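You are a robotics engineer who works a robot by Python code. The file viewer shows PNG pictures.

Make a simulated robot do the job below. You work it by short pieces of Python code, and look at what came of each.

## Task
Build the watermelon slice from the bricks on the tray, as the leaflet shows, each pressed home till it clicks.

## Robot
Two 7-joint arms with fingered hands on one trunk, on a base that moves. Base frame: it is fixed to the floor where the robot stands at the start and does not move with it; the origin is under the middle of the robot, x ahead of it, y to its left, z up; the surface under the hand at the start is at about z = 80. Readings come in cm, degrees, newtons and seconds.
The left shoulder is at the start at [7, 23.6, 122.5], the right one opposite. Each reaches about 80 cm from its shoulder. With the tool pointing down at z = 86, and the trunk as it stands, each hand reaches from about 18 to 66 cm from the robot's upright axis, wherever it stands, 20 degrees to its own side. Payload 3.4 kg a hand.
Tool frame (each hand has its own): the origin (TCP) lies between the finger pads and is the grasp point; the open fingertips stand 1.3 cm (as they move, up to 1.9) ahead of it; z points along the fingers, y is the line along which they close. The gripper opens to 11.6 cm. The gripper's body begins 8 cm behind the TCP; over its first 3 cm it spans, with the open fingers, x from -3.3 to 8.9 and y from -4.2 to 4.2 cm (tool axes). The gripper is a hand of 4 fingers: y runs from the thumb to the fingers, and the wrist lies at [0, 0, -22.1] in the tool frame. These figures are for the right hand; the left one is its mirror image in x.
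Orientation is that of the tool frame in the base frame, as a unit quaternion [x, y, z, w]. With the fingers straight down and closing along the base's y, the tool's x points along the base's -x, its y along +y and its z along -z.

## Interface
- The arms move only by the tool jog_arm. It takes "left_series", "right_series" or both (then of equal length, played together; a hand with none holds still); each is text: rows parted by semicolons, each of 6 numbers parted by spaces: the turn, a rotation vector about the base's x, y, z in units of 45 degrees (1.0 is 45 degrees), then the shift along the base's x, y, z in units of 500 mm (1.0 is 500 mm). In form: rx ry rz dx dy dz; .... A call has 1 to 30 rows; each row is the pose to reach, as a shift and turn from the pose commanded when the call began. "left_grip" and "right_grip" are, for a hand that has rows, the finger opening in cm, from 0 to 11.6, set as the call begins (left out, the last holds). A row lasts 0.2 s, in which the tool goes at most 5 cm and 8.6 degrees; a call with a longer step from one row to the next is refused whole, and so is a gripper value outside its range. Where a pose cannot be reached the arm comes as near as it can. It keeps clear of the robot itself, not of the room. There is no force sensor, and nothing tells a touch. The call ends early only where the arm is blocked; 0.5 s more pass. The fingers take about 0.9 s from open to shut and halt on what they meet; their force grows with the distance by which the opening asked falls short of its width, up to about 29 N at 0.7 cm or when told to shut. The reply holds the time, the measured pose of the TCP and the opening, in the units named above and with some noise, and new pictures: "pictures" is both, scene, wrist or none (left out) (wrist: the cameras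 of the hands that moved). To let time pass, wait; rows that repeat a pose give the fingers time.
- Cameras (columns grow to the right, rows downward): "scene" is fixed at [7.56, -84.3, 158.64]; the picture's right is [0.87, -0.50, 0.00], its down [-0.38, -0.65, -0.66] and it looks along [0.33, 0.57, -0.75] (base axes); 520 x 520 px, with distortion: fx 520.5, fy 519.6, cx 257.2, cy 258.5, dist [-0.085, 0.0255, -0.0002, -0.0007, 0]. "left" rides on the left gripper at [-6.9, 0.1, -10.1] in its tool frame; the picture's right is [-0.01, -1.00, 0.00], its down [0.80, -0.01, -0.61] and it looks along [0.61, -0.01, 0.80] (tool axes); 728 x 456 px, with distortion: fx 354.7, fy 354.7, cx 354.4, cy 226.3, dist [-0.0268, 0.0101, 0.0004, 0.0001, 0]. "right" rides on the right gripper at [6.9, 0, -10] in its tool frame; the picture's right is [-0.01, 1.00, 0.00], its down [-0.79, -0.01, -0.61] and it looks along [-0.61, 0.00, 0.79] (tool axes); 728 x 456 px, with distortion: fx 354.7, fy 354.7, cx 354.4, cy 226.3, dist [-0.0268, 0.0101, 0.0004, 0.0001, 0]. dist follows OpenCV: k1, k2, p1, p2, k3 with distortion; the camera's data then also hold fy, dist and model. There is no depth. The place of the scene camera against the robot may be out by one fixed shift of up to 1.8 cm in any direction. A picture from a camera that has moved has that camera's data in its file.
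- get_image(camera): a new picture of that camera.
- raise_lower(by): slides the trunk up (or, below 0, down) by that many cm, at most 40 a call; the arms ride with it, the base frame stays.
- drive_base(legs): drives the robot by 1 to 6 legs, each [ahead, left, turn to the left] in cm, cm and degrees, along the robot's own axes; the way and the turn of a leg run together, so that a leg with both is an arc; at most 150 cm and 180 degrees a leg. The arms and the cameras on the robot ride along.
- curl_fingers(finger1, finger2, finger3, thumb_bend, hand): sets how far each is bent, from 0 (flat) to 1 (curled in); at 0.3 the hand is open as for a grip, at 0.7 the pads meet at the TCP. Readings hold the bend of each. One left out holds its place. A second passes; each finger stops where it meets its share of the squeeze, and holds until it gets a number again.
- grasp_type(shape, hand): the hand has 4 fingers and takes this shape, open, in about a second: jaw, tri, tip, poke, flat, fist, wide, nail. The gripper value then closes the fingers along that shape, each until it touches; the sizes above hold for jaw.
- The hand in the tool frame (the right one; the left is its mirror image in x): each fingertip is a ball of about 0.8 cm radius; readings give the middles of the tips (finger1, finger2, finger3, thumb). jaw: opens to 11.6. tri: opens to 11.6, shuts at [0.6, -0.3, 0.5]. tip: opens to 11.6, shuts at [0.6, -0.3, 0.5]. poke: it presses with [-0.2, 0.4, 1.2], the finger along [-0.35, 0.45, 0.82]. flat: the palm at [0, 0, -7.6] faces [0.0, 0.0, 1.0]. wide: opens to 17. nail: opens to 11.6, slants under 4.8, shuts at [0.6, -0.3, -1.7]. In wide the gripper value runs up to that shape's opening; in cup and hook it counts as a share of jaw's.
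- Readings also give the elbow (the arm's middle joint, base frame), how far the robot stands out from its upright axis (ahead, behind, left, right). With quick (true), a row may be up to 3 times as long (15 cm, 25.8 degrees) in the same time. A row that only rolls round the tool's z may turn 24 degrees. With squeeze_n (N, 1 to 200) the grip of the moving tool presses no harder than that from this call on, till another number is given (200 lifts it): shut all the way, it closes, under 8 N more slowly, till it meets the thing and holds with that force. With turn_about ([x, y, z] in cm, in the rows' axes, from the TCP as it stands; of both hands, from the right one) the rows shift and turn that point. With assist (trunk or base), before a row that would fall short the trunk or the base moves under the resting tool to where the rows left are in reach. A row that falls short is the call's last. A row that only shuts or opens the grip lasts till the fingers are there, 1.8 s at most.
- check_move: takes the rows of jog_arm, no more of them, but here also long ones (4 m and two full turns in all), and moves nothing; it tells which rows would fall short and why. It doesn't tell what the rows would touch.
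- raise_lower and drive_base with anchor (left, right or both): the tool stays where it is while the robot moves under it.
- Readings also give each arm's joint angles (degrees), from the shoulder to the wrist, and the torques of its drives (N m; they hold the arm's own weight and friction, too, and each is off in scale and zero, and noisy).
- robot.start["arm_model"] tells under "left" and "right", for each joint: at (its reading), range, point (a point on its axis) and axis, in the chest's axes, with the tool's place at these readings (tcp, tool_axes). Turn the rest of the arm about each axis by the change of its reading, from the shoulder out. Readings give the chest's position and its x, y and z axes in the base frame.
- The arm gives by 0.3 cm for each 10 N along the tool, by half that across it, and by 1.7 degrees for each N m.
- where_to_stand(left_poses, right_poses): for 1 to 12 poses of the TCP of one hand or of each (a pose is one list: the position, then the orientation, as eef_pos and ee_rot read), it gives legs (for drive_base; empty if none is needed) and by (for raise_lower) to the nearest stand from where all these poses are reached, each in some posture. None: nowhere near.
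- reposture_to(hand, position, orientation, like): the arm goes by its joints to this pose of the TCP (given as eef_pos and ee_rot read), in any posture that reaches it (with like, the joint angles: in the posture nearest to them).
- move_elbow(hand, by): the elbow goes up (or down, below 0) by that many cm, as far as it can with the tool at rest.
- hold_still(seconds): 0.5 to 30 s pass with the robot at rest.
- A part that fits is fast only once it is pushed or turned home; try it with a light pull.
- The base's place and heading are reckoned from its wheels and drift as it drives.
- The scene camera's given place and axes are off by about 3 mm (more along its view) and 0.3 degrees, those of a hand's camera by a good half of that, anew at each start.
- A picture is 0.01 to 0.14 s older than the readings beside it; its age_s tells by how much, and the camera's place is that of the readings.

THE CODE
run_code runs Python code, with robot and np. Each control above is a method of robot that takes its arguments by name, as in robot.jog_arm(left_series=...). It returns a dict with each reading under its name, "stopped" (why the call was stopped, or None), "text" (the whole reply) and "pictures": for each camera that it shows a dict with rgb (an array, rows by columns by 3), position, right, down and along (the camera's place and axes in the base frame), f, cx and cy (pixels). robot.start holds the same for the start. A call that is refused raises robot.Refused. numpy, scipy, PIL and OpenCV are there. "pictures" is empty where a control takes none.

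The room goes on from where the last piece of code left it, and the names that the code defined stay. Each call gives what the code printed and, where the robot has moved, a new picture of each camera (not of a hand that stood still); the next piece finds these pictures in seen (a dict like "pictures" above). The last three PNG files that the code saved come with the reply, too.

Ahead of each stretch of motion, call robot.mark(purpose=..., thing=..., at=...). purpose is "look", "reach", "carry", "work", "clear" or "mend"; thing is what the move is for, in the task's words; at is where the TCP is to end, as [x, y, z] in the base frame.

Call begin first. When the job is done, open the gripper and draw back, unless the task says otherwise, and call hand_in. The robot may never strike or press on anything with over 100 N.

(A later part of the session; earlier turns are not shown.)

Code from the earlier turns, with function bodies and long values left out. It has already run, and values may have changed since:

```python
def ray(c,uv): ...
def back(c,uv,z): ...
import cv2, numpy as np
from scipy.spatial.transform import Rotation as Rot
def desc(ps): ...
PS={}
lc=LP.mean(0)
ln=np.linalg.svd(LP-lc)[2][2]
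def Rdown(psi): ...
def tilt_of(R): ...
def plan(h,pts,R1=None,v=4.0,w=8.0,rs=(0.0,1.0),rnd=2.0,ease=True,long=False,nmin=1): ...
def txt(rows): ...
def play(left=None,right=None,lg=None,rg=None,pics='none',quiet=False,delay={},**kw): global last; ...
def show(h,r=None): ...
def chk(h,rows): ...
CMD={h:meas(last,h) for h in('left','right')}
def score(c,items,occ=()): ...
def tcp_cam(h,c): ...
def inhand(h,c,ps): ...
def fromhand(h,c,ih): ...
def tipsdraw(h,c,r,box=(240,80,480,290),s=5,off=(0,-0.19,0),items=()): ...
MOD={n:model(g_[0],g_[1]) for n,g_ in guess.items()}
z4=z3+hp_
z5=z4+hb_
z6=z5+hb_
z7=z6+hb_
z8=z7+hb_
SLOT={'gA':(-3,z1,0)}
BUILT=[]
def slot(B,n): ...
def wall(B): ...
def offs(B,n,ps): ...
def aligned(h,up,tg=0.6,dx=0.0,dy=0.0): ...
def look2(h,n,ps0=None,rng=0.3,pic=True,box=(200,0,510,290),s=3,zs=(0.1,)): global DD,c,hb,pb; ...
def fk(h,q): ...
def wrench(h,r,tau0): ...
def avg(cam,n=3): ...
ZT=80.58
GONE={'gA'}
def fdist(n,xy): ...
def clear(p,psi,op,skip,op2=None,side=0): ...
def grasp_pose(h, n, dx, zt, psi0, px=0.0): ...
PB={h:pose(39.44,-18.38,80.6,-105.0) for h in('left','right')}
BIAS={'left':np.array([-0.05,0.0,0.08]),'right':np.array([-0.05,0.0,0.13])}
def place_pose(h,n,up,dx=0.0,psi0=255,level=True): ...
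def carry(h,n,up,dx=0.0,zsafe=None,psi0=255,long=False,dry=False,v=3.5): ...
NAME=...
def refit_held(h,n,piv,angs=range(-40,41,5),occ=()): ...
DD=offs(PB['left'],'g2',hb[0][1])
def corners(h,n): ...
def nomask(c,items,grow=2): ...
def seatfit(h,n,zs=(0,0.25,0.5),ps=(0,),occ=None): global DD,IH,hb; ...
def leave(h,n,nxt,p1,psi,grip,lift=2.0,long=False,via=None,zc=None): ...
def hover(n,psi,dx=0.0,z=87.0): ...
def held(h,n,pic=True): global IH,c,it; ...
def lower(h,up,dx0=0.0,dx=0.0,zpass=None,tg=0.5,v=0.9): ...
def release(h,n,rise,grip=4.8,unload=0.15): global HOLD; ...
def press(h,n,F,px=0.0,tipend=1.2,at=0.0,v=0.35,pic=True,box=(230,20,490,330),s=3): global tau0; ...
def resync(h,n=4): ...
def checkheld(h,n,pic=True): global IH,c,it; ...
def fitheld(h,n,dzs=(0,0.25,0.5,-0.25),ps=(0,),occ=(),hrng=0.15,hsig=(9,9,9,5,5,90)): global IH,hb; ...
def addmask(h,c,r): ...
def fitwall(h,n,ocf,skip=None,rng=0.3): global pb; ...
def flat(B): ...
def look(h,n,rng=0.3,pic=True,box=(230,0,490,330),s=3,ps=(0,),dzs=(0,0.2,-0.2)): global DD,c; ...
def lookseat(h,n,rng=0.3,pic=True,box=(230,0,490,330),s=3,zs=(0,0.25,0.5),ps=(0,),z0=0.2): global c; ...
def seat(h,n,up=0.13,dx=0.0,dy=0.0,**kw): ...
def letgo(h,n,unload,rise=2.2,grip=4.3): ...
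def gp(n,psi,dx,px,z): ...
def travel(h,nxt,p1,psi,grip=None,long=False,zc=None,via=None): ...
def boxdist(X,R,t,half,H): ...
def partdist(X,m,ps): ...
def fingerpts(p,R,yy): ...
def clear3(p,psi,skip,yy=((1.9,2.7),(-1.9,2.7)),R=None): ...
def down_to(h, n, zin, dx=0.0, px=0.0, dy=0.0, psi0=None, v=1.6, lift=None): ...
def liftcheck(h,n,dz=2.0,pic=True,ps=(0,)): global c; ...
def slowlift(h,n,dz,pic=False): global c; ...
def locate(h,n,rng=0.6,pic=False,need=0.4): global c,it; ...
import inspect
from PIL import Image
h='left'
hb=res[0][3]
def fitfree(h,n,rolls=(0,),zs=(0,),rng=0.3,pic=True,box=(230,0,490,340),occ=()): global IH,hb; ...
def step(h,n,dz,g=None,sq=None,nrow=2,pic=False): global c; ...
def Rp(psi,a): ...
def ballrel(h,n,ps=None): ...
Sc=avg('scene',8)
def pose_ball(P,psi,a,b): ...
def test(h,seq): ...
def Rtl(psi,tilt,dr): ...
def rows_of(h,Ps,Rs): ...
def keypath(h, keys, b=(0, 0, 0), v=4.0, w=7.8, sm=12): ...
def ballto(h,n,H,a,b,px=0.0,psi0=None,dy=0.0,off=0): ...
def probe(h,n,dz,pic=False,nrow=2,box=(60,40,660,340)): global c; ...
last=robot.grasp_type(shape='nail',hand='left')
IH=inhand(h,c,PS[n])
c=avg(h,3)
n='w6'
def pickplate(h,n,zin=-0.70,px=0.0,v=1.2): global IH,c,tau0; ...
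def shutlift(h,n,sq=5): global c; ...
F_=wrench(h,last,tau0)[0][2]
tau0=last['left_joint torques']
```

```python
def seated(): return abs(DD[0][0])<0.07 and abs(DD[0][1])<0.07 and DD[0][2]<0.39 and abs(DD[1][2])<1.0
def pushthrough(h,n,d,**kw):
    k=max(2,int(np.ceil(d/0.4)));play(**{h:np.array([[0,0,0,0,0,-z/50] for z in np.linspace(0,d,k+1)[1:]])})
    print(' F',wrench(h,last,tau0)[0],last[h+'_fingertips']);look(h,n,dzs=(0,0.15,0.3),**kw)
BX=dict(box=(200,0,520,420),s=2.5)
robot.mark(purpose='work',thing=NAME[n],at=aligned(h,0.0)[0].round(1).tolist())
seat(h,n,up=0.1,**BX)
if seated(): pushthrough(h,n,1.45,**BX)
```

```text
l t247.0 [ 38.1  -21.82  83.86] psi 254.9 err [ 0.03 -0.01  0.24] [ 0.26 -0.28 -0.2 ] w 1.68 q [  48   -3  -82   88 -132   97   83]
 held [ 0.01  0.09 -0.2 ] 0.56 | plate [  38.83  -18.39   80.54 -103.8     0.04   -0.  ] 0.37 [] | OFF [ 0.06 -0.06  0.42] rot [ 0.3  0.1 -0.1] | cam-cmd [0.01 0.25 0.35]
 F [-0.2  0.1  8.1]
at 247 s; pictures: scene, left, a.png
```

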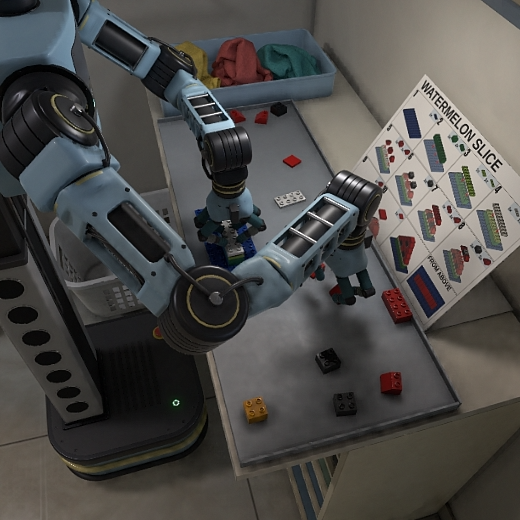

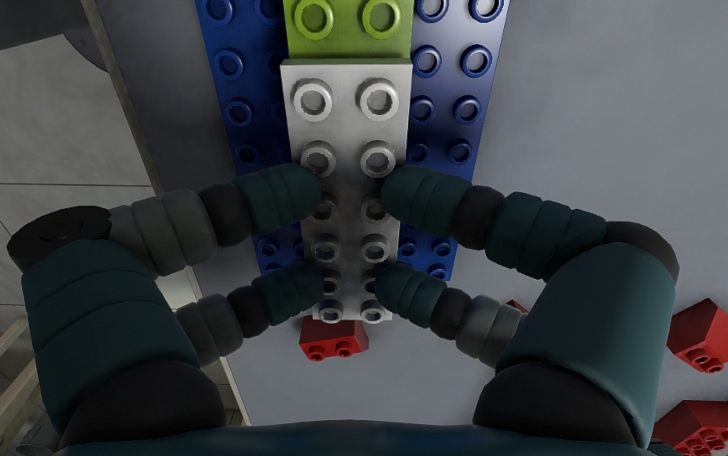

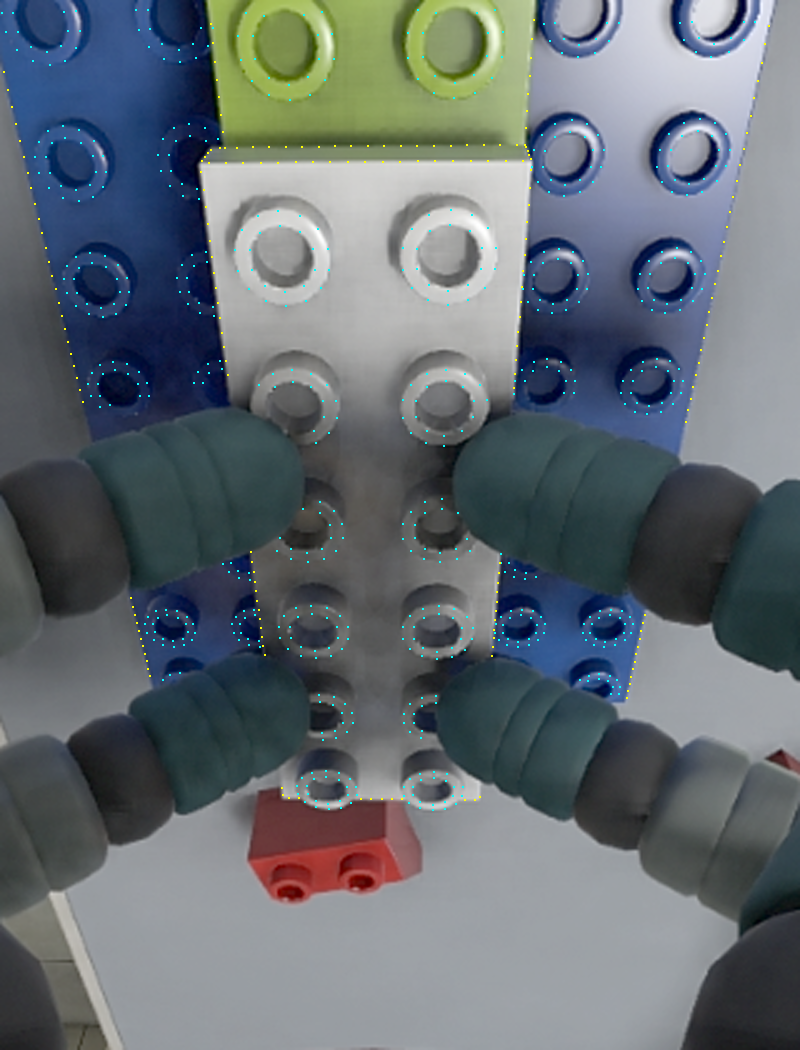

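```python
def nudge(h,n,gain=1.6,dz=0.08,**kw):
    d=-PB[h][0]@np.r_[DD[0][:2]*gain,0];Rc=Rot.from_euler('z',-DD[1][2],degrees=True).as_matrix()@CMD[h][1]
    play(**{h:plan(h,[CMD[h][0]+d*0.6+[0,0,dz],CMD[h][0]+d],Rc,v=0.12,ease=False,rnd=0,nmin=2)});look(h,n,**kw);print(' F',wrench(h,last,tau0)[0])
nudge(h,n,**BX)
if seated(): pushthrough(h,n,1.4,**BX)
```

```text
l t247.5 [ 38.17 -21.88  83.96] psi 254.9 err [-0.01 -0.15  0.34] [ 0.19 -0.19 -0.26] w 1.7 q [  48   -2  -82   88 -132   96   83]
 held [ 0.02  0.1  -0.21] 0.55 | plate [  38.71  -18.48   80.58 -103.9     0.04    0.02] 0.36 [(0.23, [0.0, -0.02, -0.09])] | OFF [0.01 0.   0.35] rot [0.1 0.1 0. ] | cam-cmd [-0.14  0.13  0.29]
 F [-1. -3.  4.]
l t248.6 [ 38.11 -21.7   83.45] psi 254.9 err [-0.07  0.03  1.23] [-0.08 -0.4  -0.26] w 1.97 q [  48   -2  -82   88 -132   96   83]
 F [ 2.2 -1.9 28.8] [[-1.89, 1.59, -1.92], [1.98, 1.72, -1.88], [1.91, -1.5, -1.9], [-1.94, -1.62, -1.93]]
 held [ 0.    0.09 -0.36] 0.54 | plate [  38.81  -18.37   80.49 -103.88    0.06    0.03] 0.36 [(0.18, [-0.13, -0.1, 0.25])] | OFF [-0.   -0.    0.02] rot [-0.   0.3 -0. ] | cam-cmd [-0.05  0.23  1.13]
at 249 s; pictures: scene, left, a.png
```

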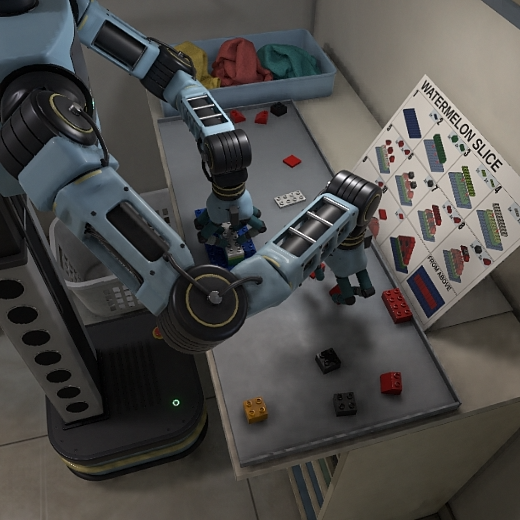

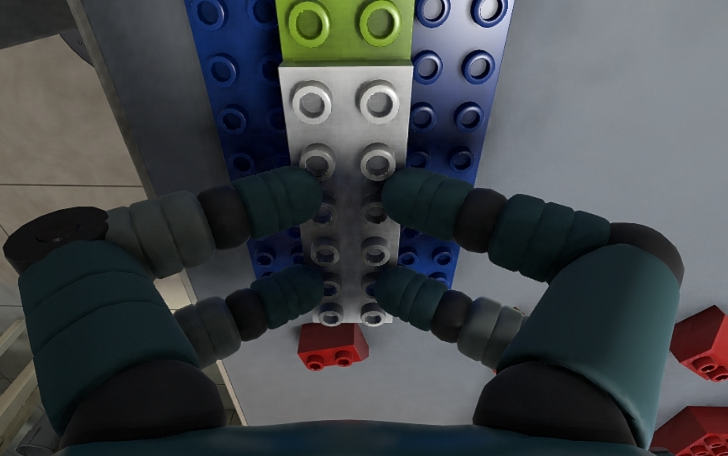

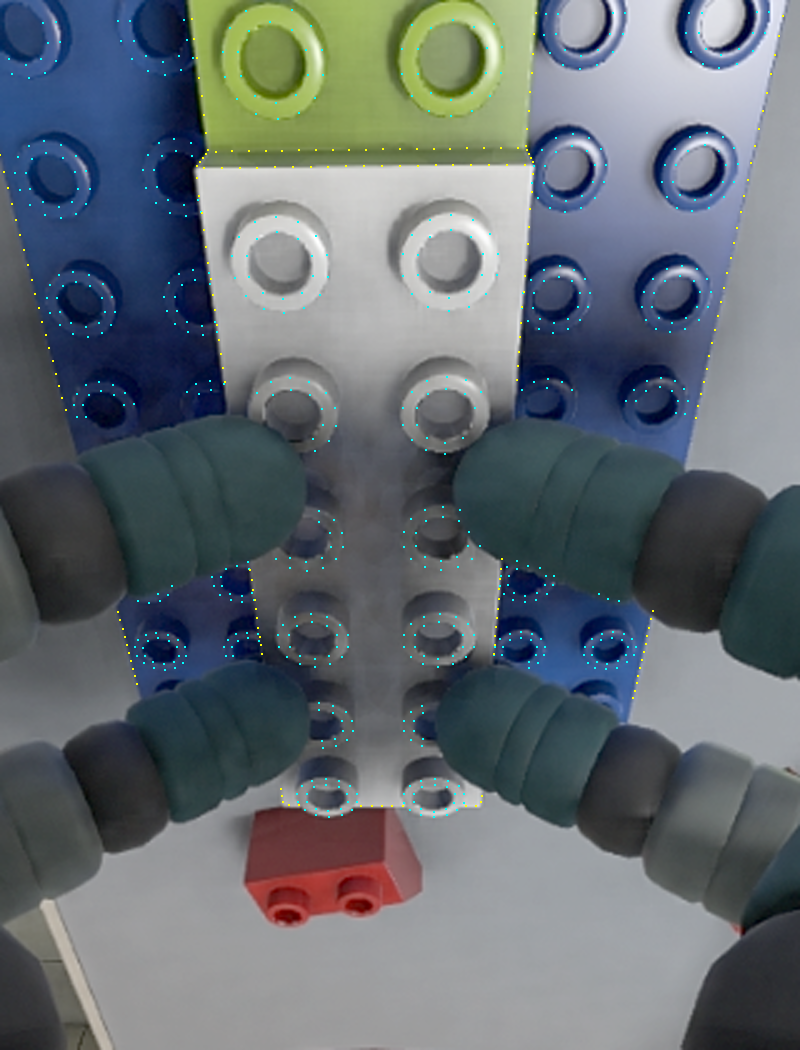

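```python
BUILT.append('w6');GONE.add('w6')
letgo(h,n,1.2,rise=2.0,grip=4.2)
n='w4';psi=desc(PS[n])[3]%180
print(psi,clear3(np.r_[PS[n][1][:2],ZT-0.4],psi,n))
travel(h,n,np.r_[PS[n][1][:2],ZT+1.9],psi,zc=CMD[h][0][2]+0.3)
locate(h,n);print(ballrel(h,n))
pickplate(h,n)
F_=wrench(h,last,tau0)[0][2]
if 6.5<F_<12 and abs(IH[1][1])<0.2: shutlift(h,n)
```

```text
l t250.6 [ 38.24 -21.73  85.53] psi 254.9 err [0.06 0.   0.11] [ 0.19 -0.19 -0.26] w 4.31 q [  49   -2  -81   90 -130   98   84]
174.25 [(7.6, 'B'), (8.5, 'B'), (4.9, 't'), (9.1, 'leaflet')]
l t253.5 [ 56.33 -14.82  82.6 ] psi 174.2 err [0.19 0.09 0.12] [-0.13 -0.22 -0.09] w 4.31 q [  64   10  -86   72 -115   81  -20]
w4 [ 56.2  -14.92  80.57  -5.78] 0.64 in tool [-0.06 -0.25  1.93] cam-cmd [0.02 0.24 0.03]
[[1.84, 3.0, 3.41], [-1.96, 2.95, 3.49], [-1.86, -2.47, 3.41], [1.82, -2.47, 3.46]]
l t254.4 [ 56.34 -15.13  80.19] psi 174.4 err [0.16 0.03 0.34] [-0.06 -0.25  0.25] w 4.28 q [  62    8  -87   67 -116   78  -22]
w4 [ 56.27 -14.96  80.66  -5.93] 0.61 in tool [-0.01  0.04 -0.34] cam-cmd [0.08 0.16 0.47]
[[1.89, 2.72, 1.13], [-1.91, 2.67, 1.2], [-1.8, -2.75, 1.14], [1.88, -2.75, 1.19]] [-0.3  1.3  8. ]
l t255.2 [ 56.31 -15.01  80.04] psi 174.4 err [0.13 0.15 0.19] [-0.06 -0.25  0.25] w 2.63 q [  62    8  -87   67 -116   78  -22]
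[-0.6 -0.1  4.2] [[-1.9, 2.22, -1.7], [1.94, 2.03, -1.72], [1.93, -2.21, -1.76], [-1.93, -2.13, -1.74]]
l t256.3 [ 56.26 -15.12  81.69] psi 174.5 err [ 0.08  0.04 -0.16] [-0.07 -0.48  0.36] w 1.5 q [  63    9  -86   70 -115   80  -20]
 free 0.53 [ 56.3  -15.05  81.96  -6.26  -0.21   0.89] in tool [ 0.03  0.01 -0.13] [-179.1   -0.2 -179.3] [[-1.93, 1.57, -1.76], [1.93, 1.59, -1.77], [1.92, -1.7, -1.71], [-1.95, -1.38, -1.82]]
[[1.94, 1.61, 1.62], [-1.92, 1.58, 1.61], [-1.87, -1.71, 1.61], [1.99, -1.34, 1.72]]
at 256 s; pictures: scene, left, a.png
```

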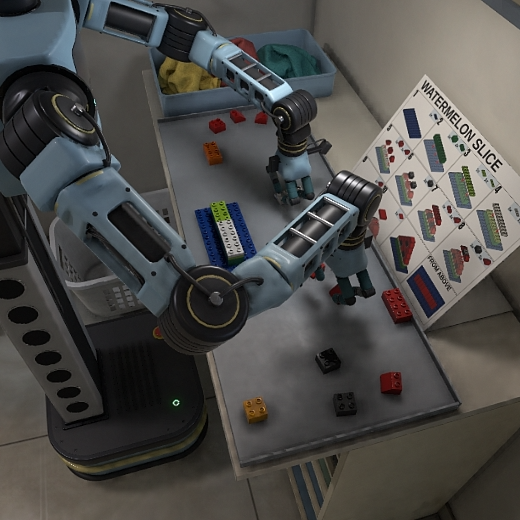

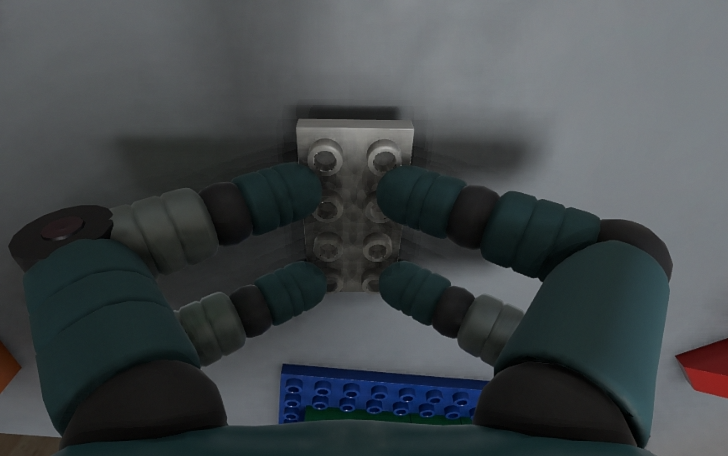

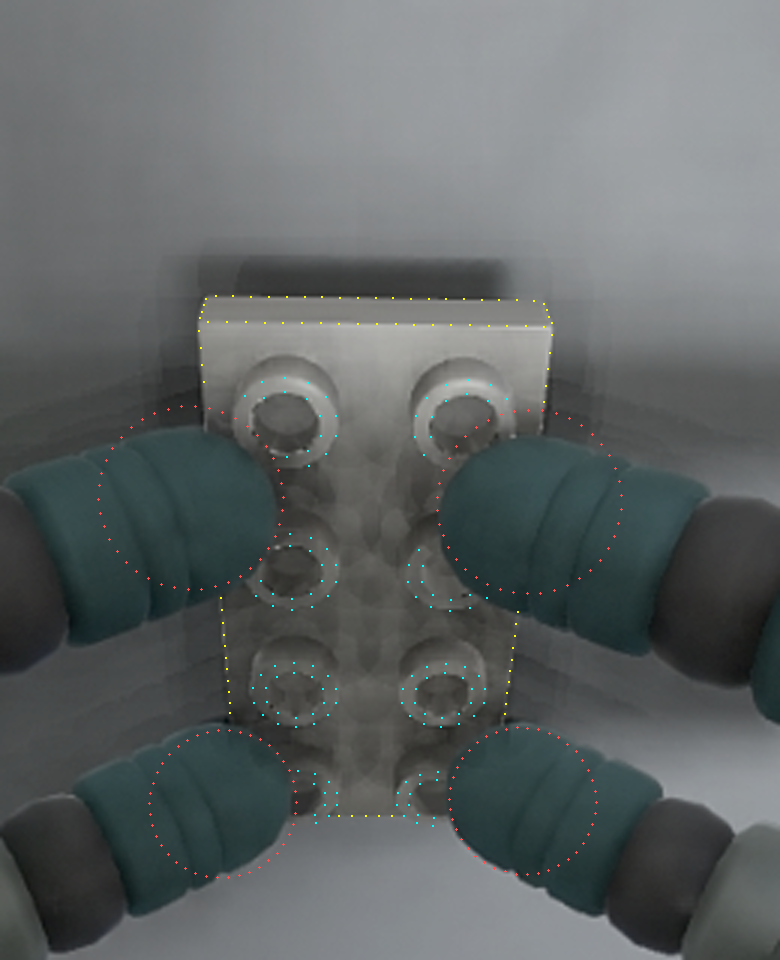

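```python
BIAS['left']=np.array([0.0,0.22,0.03])
rows=carry(h,n,1.5,dx=-0.2,psi0=255.6,v=3.5)
look(h,n,rng=0.5,**BX)
if np.abs(DD[0][:2]).max()<0.7 and DD[0][2]>1.2:
    lower(h,0.75,dx0=-0.1,dx=-0.08,zpass=1.45,tg=0.8,v=0.5);tau0=last['left_joint torques'];look(h,n,**BX)
```

```text
l t259.5 [ 40.04 -13.7   85.11] psi 256.6 err [0.02 0.01 0.07] [ 0.19 -0.43 -0.21] w 1.44 q [  49   14  -81  107 -130   99   86]
 held [ 0.02  0.1  -0.17] 0.58 | plate [  38.75  -18.39   80.62 -103.94    0.1    -0.01] 0.44 [(0.21, [0.3, -0.08, -0.21])] | OFF [-0.28 -0.07  1.43] rot [-2.5  0.4  0.8] | cam-cmd [-0.02  0.26  0.06]
l t260.2 [ 40.15 -13.88  84.38] psi 255.9 err [0.1  0.05 0.02] [ 0.43  0.09 -0.09] w 1.44 q [  48   14  -82  107 -132   97   86]
 held [ 0.01  0.1  -0.17] 0.57 | plate [  38.75  -18.48   80.58 -103.83    0.14    0.12] 0.44 [(0.28, [-0.2, -0.05, 0.14])] | OFF [-0.12  0.03  0.77] rot [-1.   0.1  0.1] | cam-cmd [0.01 0.2  0.04]
at 260 s; pictures: scene, left, a.png
```

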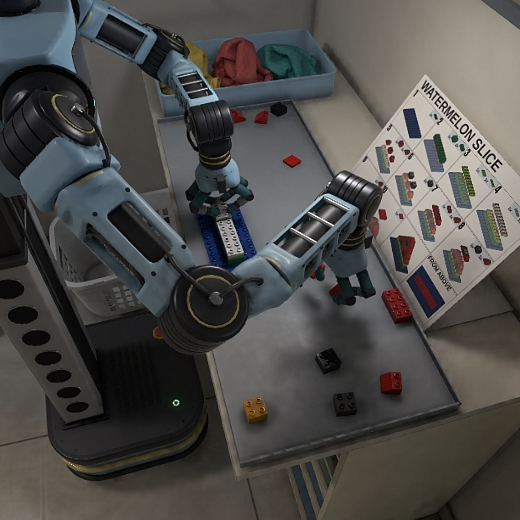

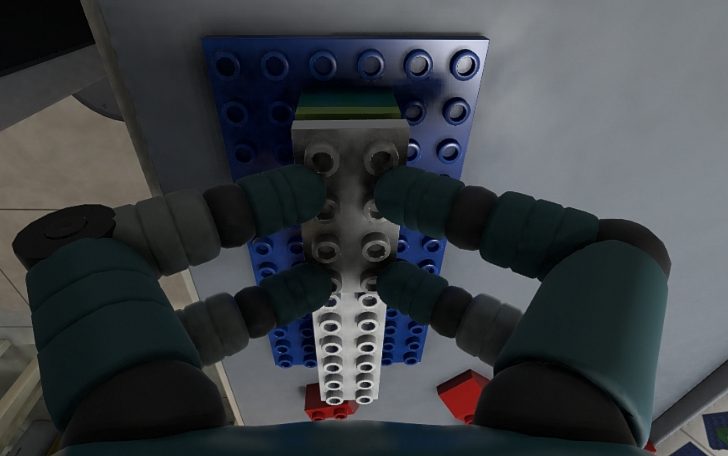

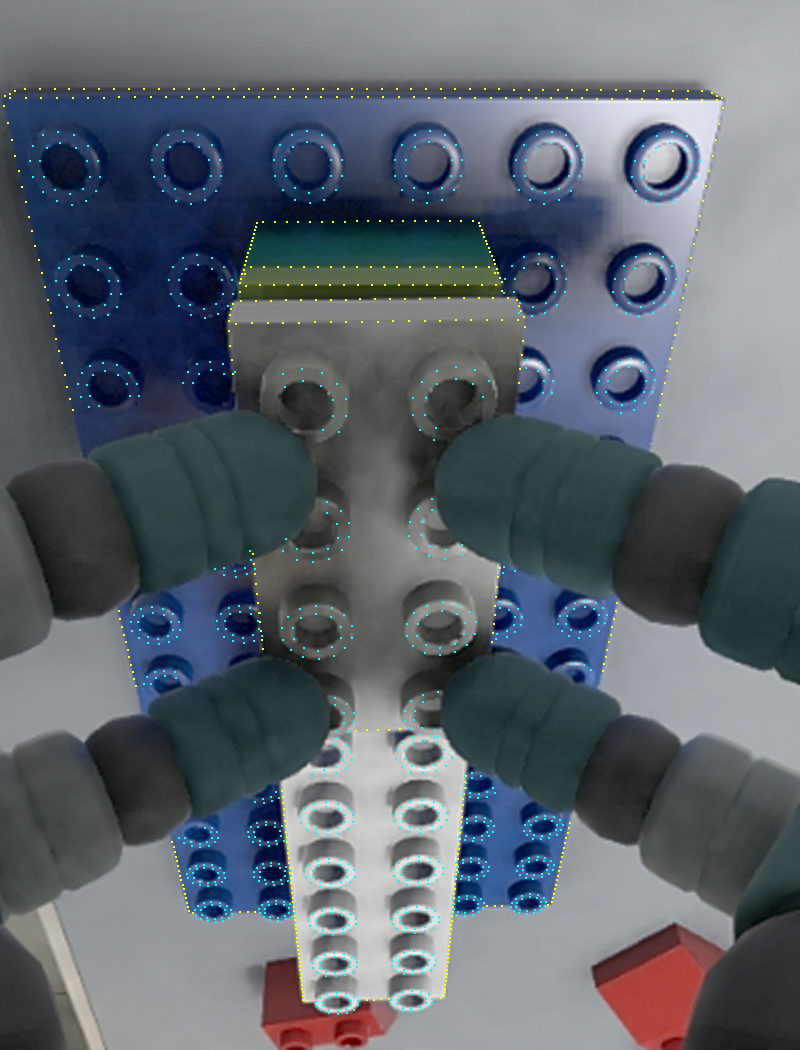

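```python
robot.mark(purpose='work',thing=NAME[n],at=aligned(h,0.0)[0].round(1).tolist())
seat(h,n,up=0.13,dx=-0.01,**BX)
if not seated() and np.abs(DD[0][:2]).max()<0.16 and DD[0][2]<0.5: nudge(h,n,**BX)
if seated(): pushthrough(h,n,1.15,**BX)
```

```text
l t261.2 [ 40.08 -14.    83.89] psi 256.1 err [0.08 0.02 0.17] [ 0.11 -0.03  0.2 ] w 1.44 q [  48   14  -83  107 -133   96   86]
 held [ 0.01  0.1  -0.17] 0.54 | plate [  38.66  -18.34   80.6  -103.87    0.08    0.07] 0.42 [(0.33, [-0.1, 0.01, 0.02])] | OFF [-0.01  0.    0.36] rot [-0.5  0.2  0.2] | cam-cmd [-0.07  0.33  0.27]
 F [-0.1  0.5  3.7]
l t262.0 [ 40.06 -14.03  83.49] psi 256.1 err [ 0.06 -0.01  0.92] [ 0.09 -0.2   0.2 ] w 1.62 q [  48   14  -83  106 -133   96   86]
 F [ 0.9  5.6 23.2] [[-1.9, 1.5, -2.02], [1.87, 1.41, -1.96], [1.85, -1.58, -1.73], [-1.89, -1.43, -2.0]]
 held [ 0.01  0.13 -0.31] 0.51 | plate [  38.77  -18.37   80.59 -103.8     0.06    0.1 ] 0.45 [(0.26, [-0.2, -0.05, 0.13])] | OFF [ 0.01 -0.01  0.05] rot [-1.9  0.4  0.1] | cam-cmd [0.05 0.28 0.96]
at 262 s; pictures: scene, left, a.png
```

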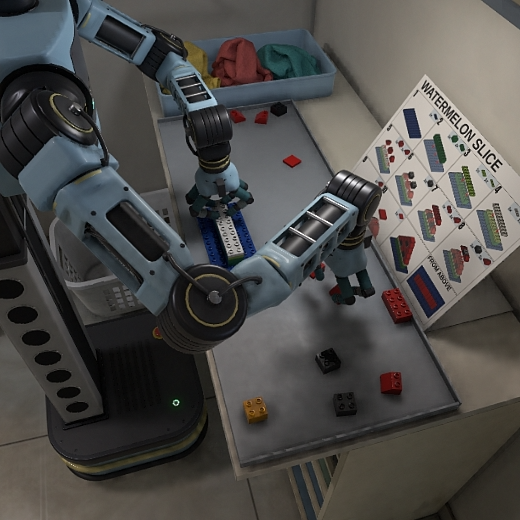

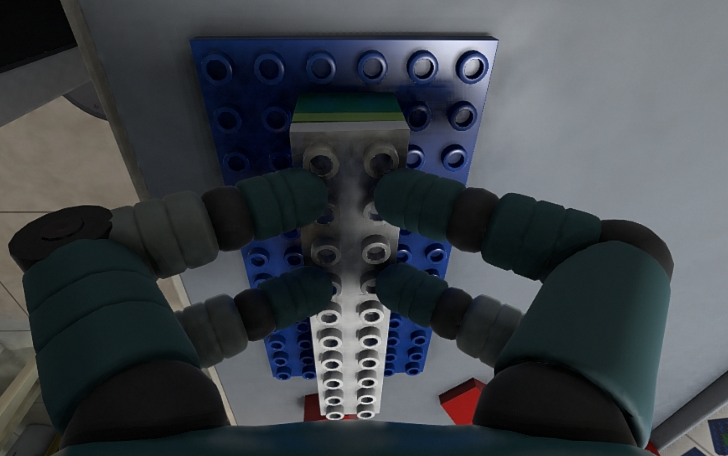

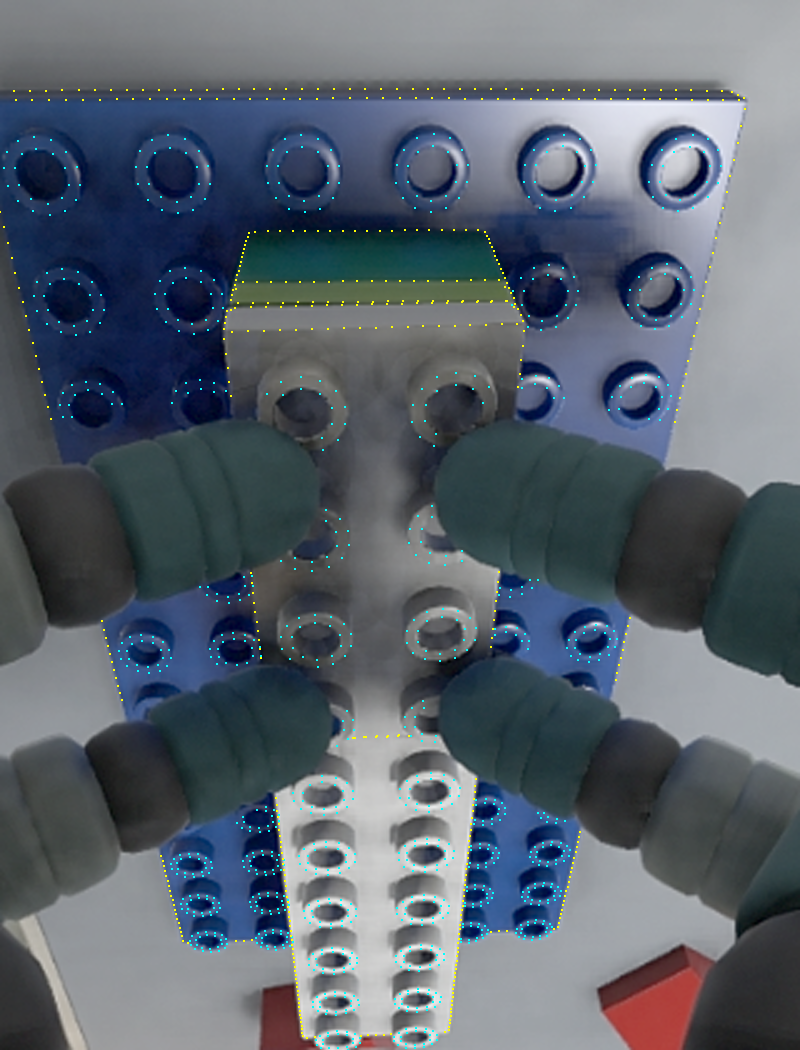

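```python
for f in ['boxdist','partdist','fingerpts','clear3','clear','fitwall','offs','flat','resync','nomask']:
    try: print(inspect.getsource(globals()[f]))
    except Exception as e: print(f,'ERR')
pt,Rt=tcp_cam(h,c)
def bp(uv,x):
    d=Rt.T@ray(c,uv);o=Rt.T@(c['position']-pt);return (o+d*(x-o[0])/d[0]).round(2)
for nm,uv in(('tip',(446,155)),('DIP',(478,178)),('PIP',(578,245)),('MCP',(555,425)),('tipO',(555,157)),('DIPO',(562,180)),('PIPO',(605,255)),('PIP shut',(548,232)),('PIP nail',(640,255))): print(nm,bp(uv,-1.9))
print({k:desc(v)[:4].tolist() for k,v in PS.items()})
print({k:(v['kind'],v['L'],v['H']) for k,v in MOD.items()},MOD['s1']['planes'])
```

```text
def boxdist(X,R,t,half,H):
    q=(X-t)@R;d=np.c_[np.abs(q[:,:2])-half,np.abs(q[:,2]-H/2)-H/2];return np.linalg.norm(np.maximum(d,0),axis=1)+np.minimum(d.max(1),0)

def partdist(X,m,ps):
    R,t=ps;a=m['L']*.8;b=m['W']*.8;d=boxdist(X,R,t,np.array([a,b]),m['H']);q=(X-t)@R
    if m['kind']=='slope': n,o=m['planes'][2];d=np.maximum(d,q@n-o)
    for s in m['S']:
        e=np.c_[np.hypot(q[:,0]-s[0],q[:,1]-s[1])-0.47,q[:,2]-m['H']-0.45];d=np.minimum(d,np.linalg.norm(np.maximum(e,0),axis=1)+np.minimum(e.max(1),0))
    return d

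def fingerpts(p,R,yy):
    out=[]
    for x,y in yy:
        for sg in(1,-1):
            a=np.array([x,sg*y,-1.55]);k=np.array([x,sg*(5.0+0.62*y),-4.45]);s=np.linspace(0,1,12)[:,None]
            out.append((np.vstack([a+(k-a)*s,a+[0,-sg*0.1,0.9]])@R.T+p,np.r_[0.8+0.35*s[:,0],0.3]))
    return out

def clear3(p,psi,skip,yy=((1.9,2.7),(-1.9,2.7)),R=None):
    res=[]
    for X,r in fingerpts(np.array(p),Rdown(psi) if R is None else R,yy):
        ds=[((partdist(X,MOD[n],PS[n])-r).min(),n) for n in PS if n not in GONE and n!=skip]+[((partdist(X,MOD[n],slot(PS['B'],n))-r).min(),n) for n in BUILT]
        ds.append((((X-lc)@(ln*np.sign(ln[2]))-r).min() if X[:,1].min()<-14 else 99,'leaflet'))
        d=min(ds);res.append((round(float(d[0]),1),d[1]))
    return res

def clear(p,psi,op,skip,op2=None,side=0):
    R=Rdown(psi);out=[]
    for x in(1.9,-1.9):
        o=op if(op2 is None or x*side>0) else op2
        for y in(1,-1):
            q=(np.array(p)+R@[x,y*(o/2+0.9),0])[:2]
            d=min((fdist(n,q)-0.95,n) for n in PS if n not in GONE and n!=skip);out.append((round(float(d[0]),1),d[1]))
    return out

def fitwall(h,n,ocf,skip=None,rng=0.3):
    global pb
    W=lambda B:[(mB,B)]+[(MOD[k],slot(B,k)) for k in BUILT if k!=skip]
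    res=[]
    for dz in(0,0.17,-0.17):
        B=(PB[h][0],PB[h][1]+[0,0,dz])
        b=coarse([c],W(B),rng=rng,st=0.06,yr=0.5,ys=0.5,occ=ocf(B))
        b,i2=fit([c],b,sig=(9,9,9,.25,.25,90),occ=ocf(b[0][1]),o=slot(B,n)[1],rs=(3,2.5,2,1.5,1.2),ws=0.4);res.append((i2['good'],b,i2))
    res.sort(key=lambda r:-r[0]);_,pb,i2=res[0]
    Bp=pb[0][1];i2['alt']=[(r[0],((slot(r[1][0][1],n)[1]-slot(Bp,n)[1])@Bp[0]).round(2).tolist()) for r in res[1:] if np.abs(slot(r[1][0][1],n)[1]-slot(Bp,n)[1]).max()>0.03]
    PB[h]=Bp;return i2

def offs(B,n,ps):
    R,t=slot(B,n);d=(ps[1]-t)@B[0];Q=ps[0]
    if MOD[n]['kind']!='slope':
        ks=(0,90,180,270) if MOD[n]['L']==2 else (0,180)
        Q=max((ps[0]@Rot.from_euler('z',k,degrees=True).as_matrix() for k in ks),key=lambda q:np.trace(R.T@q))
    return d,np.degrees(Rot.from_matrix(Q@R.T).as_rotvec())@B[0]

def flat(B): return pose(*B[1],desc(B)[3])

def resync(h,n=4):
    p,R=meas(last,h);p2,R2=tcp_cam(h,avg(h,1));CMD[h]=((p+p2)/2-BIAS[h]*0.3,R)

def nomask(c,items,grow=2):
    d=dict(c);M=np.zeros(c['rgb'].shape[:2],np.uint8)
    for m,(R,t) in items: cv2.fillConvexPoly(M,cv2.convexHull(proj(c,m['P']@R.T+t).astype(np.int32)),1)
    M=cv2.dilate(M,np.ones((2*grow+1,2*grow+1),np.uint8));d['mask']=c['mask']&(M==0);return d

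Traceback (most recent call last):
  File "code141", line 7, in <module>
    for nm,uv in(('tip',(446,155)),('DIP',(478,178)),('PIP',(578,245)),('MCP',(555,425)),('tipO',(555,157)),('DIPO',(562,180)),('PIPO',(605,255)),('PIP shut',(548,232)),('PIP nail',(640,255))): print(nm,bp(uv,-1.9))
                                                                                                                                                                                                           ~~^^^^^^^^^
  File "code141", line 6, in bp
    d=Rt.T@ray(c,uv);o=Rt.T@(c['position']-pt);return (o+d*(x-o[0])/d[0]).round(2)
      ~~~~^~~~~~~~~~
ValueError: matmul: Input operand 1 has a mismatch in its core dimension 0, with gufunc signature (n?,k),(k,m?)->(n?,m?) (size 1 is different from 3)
at 262 s; pictures: none, as the robot has not moved
```

```python
def bp(uv,x):
    d=Rt.T@np.ravel(ray(c,uv));o=Rt.T@(c['position']-pt);return (o+d*(x-o[0])/d[0]).round(2)
for nm,uv in(('tip',(446,155)),('DIP',(478,178)),('PIP',(578,245)),('MCP',(555,425)),('tipO',(555,157)),('DIPO',(562,180)),('PIPO',(605,255)),('PIP shut',(548,232)),('PIP nail',(640,255))): print(nm,bp(uv,-1.9))
print({k:desc(v)[:4].tolist() for k,v in PS.items()})
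print({k:(v['kind'],v['L'],v['H']) for k,v in MOD.items()},MOD['s1']['planes'])
print('lip',back(Sc,(158,120),81.5),back(Sc,(255,105),81.5),'back lip',back(Sc,(296,108),81.5),back(Sc,(458,405),81.5))
```

```text
tip [-1.9  -2.88  0.21]
DIP [-1.9  -3.47 -1.21]
PIP [-1.9  -4.84 -4.08]
MCP [-1.9  -2.67 -7.76]
tipO [-1.9  -6.28  0.16]
DIPO [-1.9  -5.82 -1.28]
PIPO [-1.9  -5.25 -4.4 ]
PIP shut [-1.9  -4.38 -3.64]
PIP nail [-1.9 -6.  -4.4]
{'gA': [32.04, -44.16, 80.58, 7.41], 'gB': [47.23, -51.78, 80.53, 22.73], 'g2': [59.57, -8.31, 80.63, -25.62], 'l4': [46.62, -23.97, 80.54, -100.0], 'l6': [65.1, 8.45, 80.55, -73.75], 'w4': [56.27, -14.96, 80.66, -5.93], 'w6': [48.65, -2.46, 80.58, -4.76], 'r2': [54.34, 17.87, 80.58, 5.26], 'r4': [57.55, -50.38, 80.58, -105.84], 'k1': [40.01, -53.36, 80.58, -6.58], 'k2': [37.77, -61.23, 80.58, -24.95], 'k3': [72.35, 15.47, 80.58, 11.81], 's1': [34.58, -32.1, 80.58, -88.09], 's2': [44.2, -34.39, 80.58, 123.51], 's3': [49.49, -35.04, 80.58, -170.17], 's4': [54.63, -36.66, 80.58, 39.75], 's5': [50.2, -42.61, 80.58, 177.44], 's6': [46.49, -61.99, 80.58, 143.97], 's7': [61.44, 18.96, 80.58, -3.42], 's8': [66.82, 15.06, 80.58, 138.82], 't': [64.0, -3.63, 80.58, 12.84], 'B': [39.24, -18.15, 80.43, -104.52], 'or': [48.6, 7.6, 80.58, -100.0], 'ye': [24.9, -54.0, 80.58, 0.0]}
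{'gA': ('brick', 4, 1.92), 'gB': ('brick', 4, 1.92), 'g2': ('brick', 2, 1.92), 'l4': ('plate', 4, 0.64), 'l6': ('plate', 6, 0.64), 'w4': ('plate', 4, 0.64), 'w6': ('plate', 6, 0.64), 'r2': ('brick', 2, 1.92), 'r4': ('brick', 4, 1.92), 'k1': ('brick', 2, 1.92), 'k2': ('brick', 2, 1.92), 'k3': ('brick', 2, 1.92), 's1': ('slope', 2, 1.92), 's2': ('slope', 2, 1.92), 's3': ('slope', 2, 1.92), 's4': ('slope', 2, 1.92), 's5': ('slope', 2, 1.92), 's6': ('slope', 2, 1.92), 's7': ('slope', 2, 1.92), 's8': ('slope', 2, 1.92), 't': ('tile', 2, 0.64), 'B': ('plate', 12, 0.64), 'or': ('brick', 4, 1.92), 'ye': ('brick', 2, 1.92)} [(array([ 0.,  0., -1.]), np.float64(0.0)), (array([ 1.,  0., -0.]), np.float64(1.5750000000000002)), (array([0.70371544, 0.        , 0.71048193]), np.float64(1.3641253145234606)), (array([0., 0., 1.]), np.float64(1.92)), (array([-1.,  0., -0.]), np.float64(1.5750000000000002)), (array([0., 1., 0.]), 1.5750000000000002), (array([ 0., -1.,  0.]), 1.5750000000000002)]
lip [42.49126898 28.16626871 81.5       ] [67.68842511 21.63261901 81.5       ] back lip [76.43958187 14.987149   81.5       ] [ 53.4410607  -69.07426981  81.5       ]
at 262 s; pictures: none, as the robot has not moved
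```

```python
SLOT.update({'r2':(0,z4,0),'s5':(4,z4,0),'s7':(-4,z4,180),'k3':(-2,z4,0),'k1':(2,z4,0),'r4':(0,z5,0),'s1':(3,z5,0),'s8':(-3,z5,180),
 'k2':(0,z6,0),'s2':(-2,z6,180),'s3':(2,z6,0),'s4':(-1,z7,180),'s6':(1,z7,0),'t':(0,z8,0)})
BXF={'left':1.9,'right':-1.9}
BIN=(np.array([45.2,29.3]),np.array([np.sin(np.radians(15)),np.cos(np.radians(15))]),87.3)
def jawclear(p,R,skip,y=3.1,y2=None,h='left'):
    out=[]
    for x in(BXF[h],-BXF[h]):
        yy=y if(x==BXF[h] or y2 is None) else y2
        for sg in(1,-1):
            ch=np.array([[x,sg*yy,0.5,0.85],[x,sg*(1.5+0.69*yy),-1.2,0.87],[x,sg*min(5.3,4.15+0.235*yy),-3.7-0.13*yy,1.15],[x,sg*2.7,-7.8,1.2]])
            Q=np.vstack([a+(b-a)*np.linspace(0,1,7)[:,None] for a,b in zip(ch[:-1],ch[1:])]+[[x,sg*(yy+0.1),1.4,0.4]])
            X=Q[:,:3]@R.T+p;r=Q[:,3]
            ds=[((partdist(X,MOD[k],PS[k])-r).min(),k) for k in PS if k not in GONE and k!=skip]+[((partdist(X,MOD[k],slot(PS['B'],k))-r).min(),k) for k in BUILT if k!=skip]
            if X[:,1].min()<-14: ds.append((((X-lc)@(ln*np.sign(ln[2]))-r).min(),'leaflet'))
            e=np.c_[-(X[:,:2]-BIN[0])@BIN[1],X[:,2]-BIN[2]];ds.append(((np.linalg.norm(np.maximum(e,0),axis=1)+np.minimum(e.max(1),0)-r).min(),'bin'))
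            d=min(ds);out.append((round(float(d[0]),1),d[1]))
    return out
def pinch_x(n): return -0.5 if MOD[n]['kind']=='slope' else 0.0
def gpose(h,n,psi,H):
    R,t=PS[n];return np.r_[(t+R@[pinch_x(n),0,0]-Rdown(psi)@[BXF[h],0,0])[:2],ZT+H+0.5]
for hh,k,pss in(('left','r2',(275.3,185.3)),('left','s7',(176.6,356.6)),('left','s8',(138.8,318.8)),('left','k3',(281.8,191.8,101.8,11.8)),('right','s5',(177.4,)),('right','s1',(271.9,)),('right','s2',(303.5,123.5)),('right','s3',(189.8,)),('right','s4',(219.8,)),('right','s6',(144,324)),('right','k1',(263.4,173.4)),('right','k2',(245,))):
    for ps in pss: print(hh,k,ps,jawclear(gpose(hh,k,ps,1.35),Rdown(ps),k,h=hh))
BUILT.append('w4');GONE.add('w4');HOLD=False
letgo(h,n,0.95,rise=2.3,grip=4.2)
lookseat(h,n,z0=0,zs=(0,0.25),**BX)
```

```text
left r2 275.3 [(6.2, 'or'), (1.2, 's7'), (5.3, 'bin'), (2.0, 's7')]
left r2 185.3 [(3.0, 'bin'), (4.7, 'or'), (1.4, 's7'), (1.8, 's7')]
left s7 176.6 [(-0.0, 'bin'), (3.0, 's8'), (-0.8, 'bin'), (0.0, 's8')]
left s7 356.6 [(3.0, 's8'), (-0.0, 'bin'), (0.1, 'r2'), (0.7, 'bin')]
left s8 138.8 [(0.3, 'k3'), (4.5, 's7'), (-1.4, 'k3'), (4.0, 'k3')]
left s8 318.8 [(4.5, 's7'), (0.3, 'k3'), (1.6, 's7'), (1.2, 'bin')]
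left k3 281.8 [(-0.5, 's8'), (3.0, 'bin'), (1.1, 's8'), (-0.4, 'bin')]
left k3 191.8 [(0.8, 'bin'), (3.9, 's8'), (-0.9, 'bin'), (6.4, 'bin')]
left k3 101.8 [(3.0, 'bin'), (-0.5, 's8'), (6.4, 'bin'), (2.4, 's8')]
left k3 11.8 [(3.9, 's8'), (0.8, 'bin'), (1.6, 's8'), (0.3, 's8')]
right s5 177.4 [(1.9, 's3'), (5.5, 'r4'), (1.6, 's3'), (6.6, 'k1')]
right s1 271.9 [(4.7, 'B'), (3.0, 'B'), (8.3, 'B'), (3.1, 's2')]
right s2 303.5 [(5.3, 's3'), (0.2, 's3'), (4.0, 's5'), (-0.9, 's3')]
right s2 123.5 [(0.2, 's3'), (5.3, 's3'), (3.0, 'B'), (2.4, 's1')]
right s3 189.8 [(3.3, 's2'), (1.6, 's4'), (-0.2, 's2'), (1.9, 's5')]
right s4 219.8 [(0.2, 's3'), (3.8, 's5'), (-0.6, 's3'), (0.6, 's5')]
right s6 144 [(7.1, 'leaflet'), (5.6, 'k2'), (4.0, 'k1'), (1.9, 'k2')]
right s6 324 [(5.6, 'k2'), (7.1, 'leaflet'), (6.0, 'leaflet'), (4.0, 'leaflet')]
right k1 263.4 [(5.3, 'k2'), (5.7, 's6'), (1.5, 'k2'), (3.1, 's6')]
right k1 173.4 [(8.6, 'k2'), (2.3, 'k2'), (8.4, 'k2'), (2.2, 'k2')]
right k2 245 [(5.3, 'k1'), (2.5, 's6'), (8.5, 'ye'), (5.4, 's6')]
l t264.1 [ 39.88 -14.14  85.88] psi 256.0 err [-0.12 -0.12  0.06] [ 0.18 -0.12  0.13] w 4.17 q [  49   14  -82  109 -131   99   87]
 plate [  38.73  -18.38   80.55 -103.82    0.07   -0.01] 0.4 [(0.32, [-0.12, 0.01, 0.04])] cam-cmd [-0.13  0.2   0.07]
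  seat 0.56 329 [-0.   -0.01  0.07] [-1.3  0.5  0.2]
  seat 0.51 329 [ 0.01 -0.01  0.11] [-1.3 -0.9  0.1]
  in tool [-0.12  0.1   2.06]
at 264 s; pictures: scene, left, a.png
```

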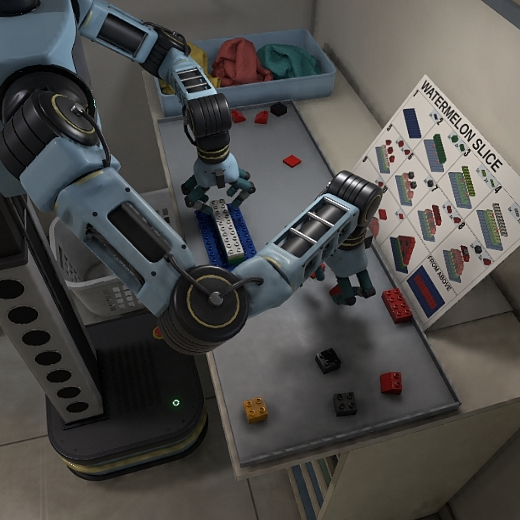

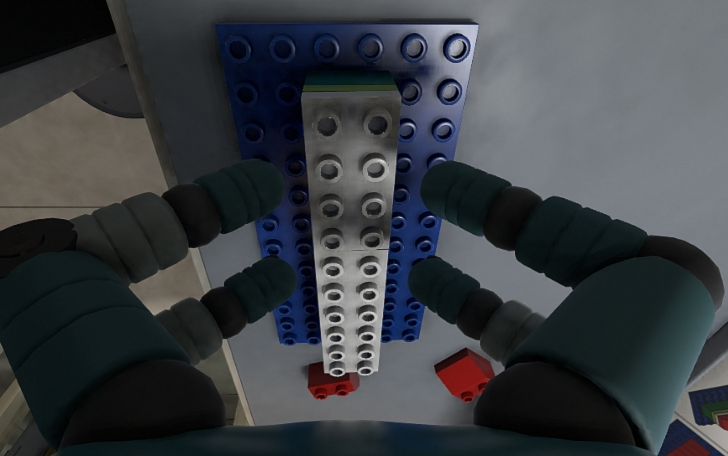

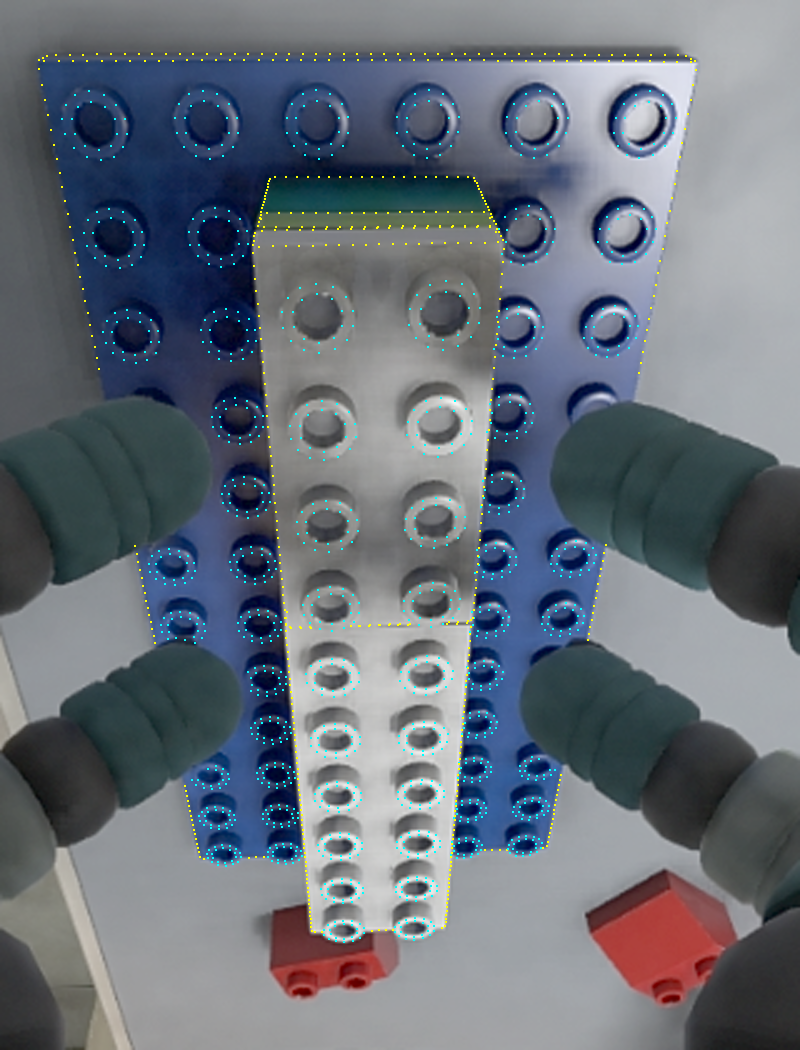

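```python
c=avg(h,12);addmask(h,c,last)
im=np.clip(c['rgb'],0,255).astype(float)
a=cv2.resize((255*(im[60:125,290:410]/160).clip(0,1)**0.8).astype(np.uint8),None,fx=10,fy=10,interpolation=cv2.INTER_CUBIC)
b=cv2.resize((255*(im[222:282,290:410]/220).clip(0,1)).astype(np.uint8),None,fx=10,fy=10,interpolation=cv2.INTER_CUBIC)
Image.fromarray(np.vstack([a,b])).save('a.png')
for k in('w6','w4'): 
    print(k);seatfit(h,k,zs=(0,0.1))
```

```text
w6
  seat 0.57 431 [-0.15 -0.    0.12] [-0.1  0.3  0. ]
  seat 0.57 431 [-0.15 -0.    0.12] [-0.2  0.3  0. ]
w4
  seat 0.56 329 [-0.   -0.01  0.07] [-1.4  0.4  0.2]
  seat 0.56 329 [-0.01 -0.01  0.07] [-1.4  0.5  0.2]
at 264 s; pictures: a.png
```

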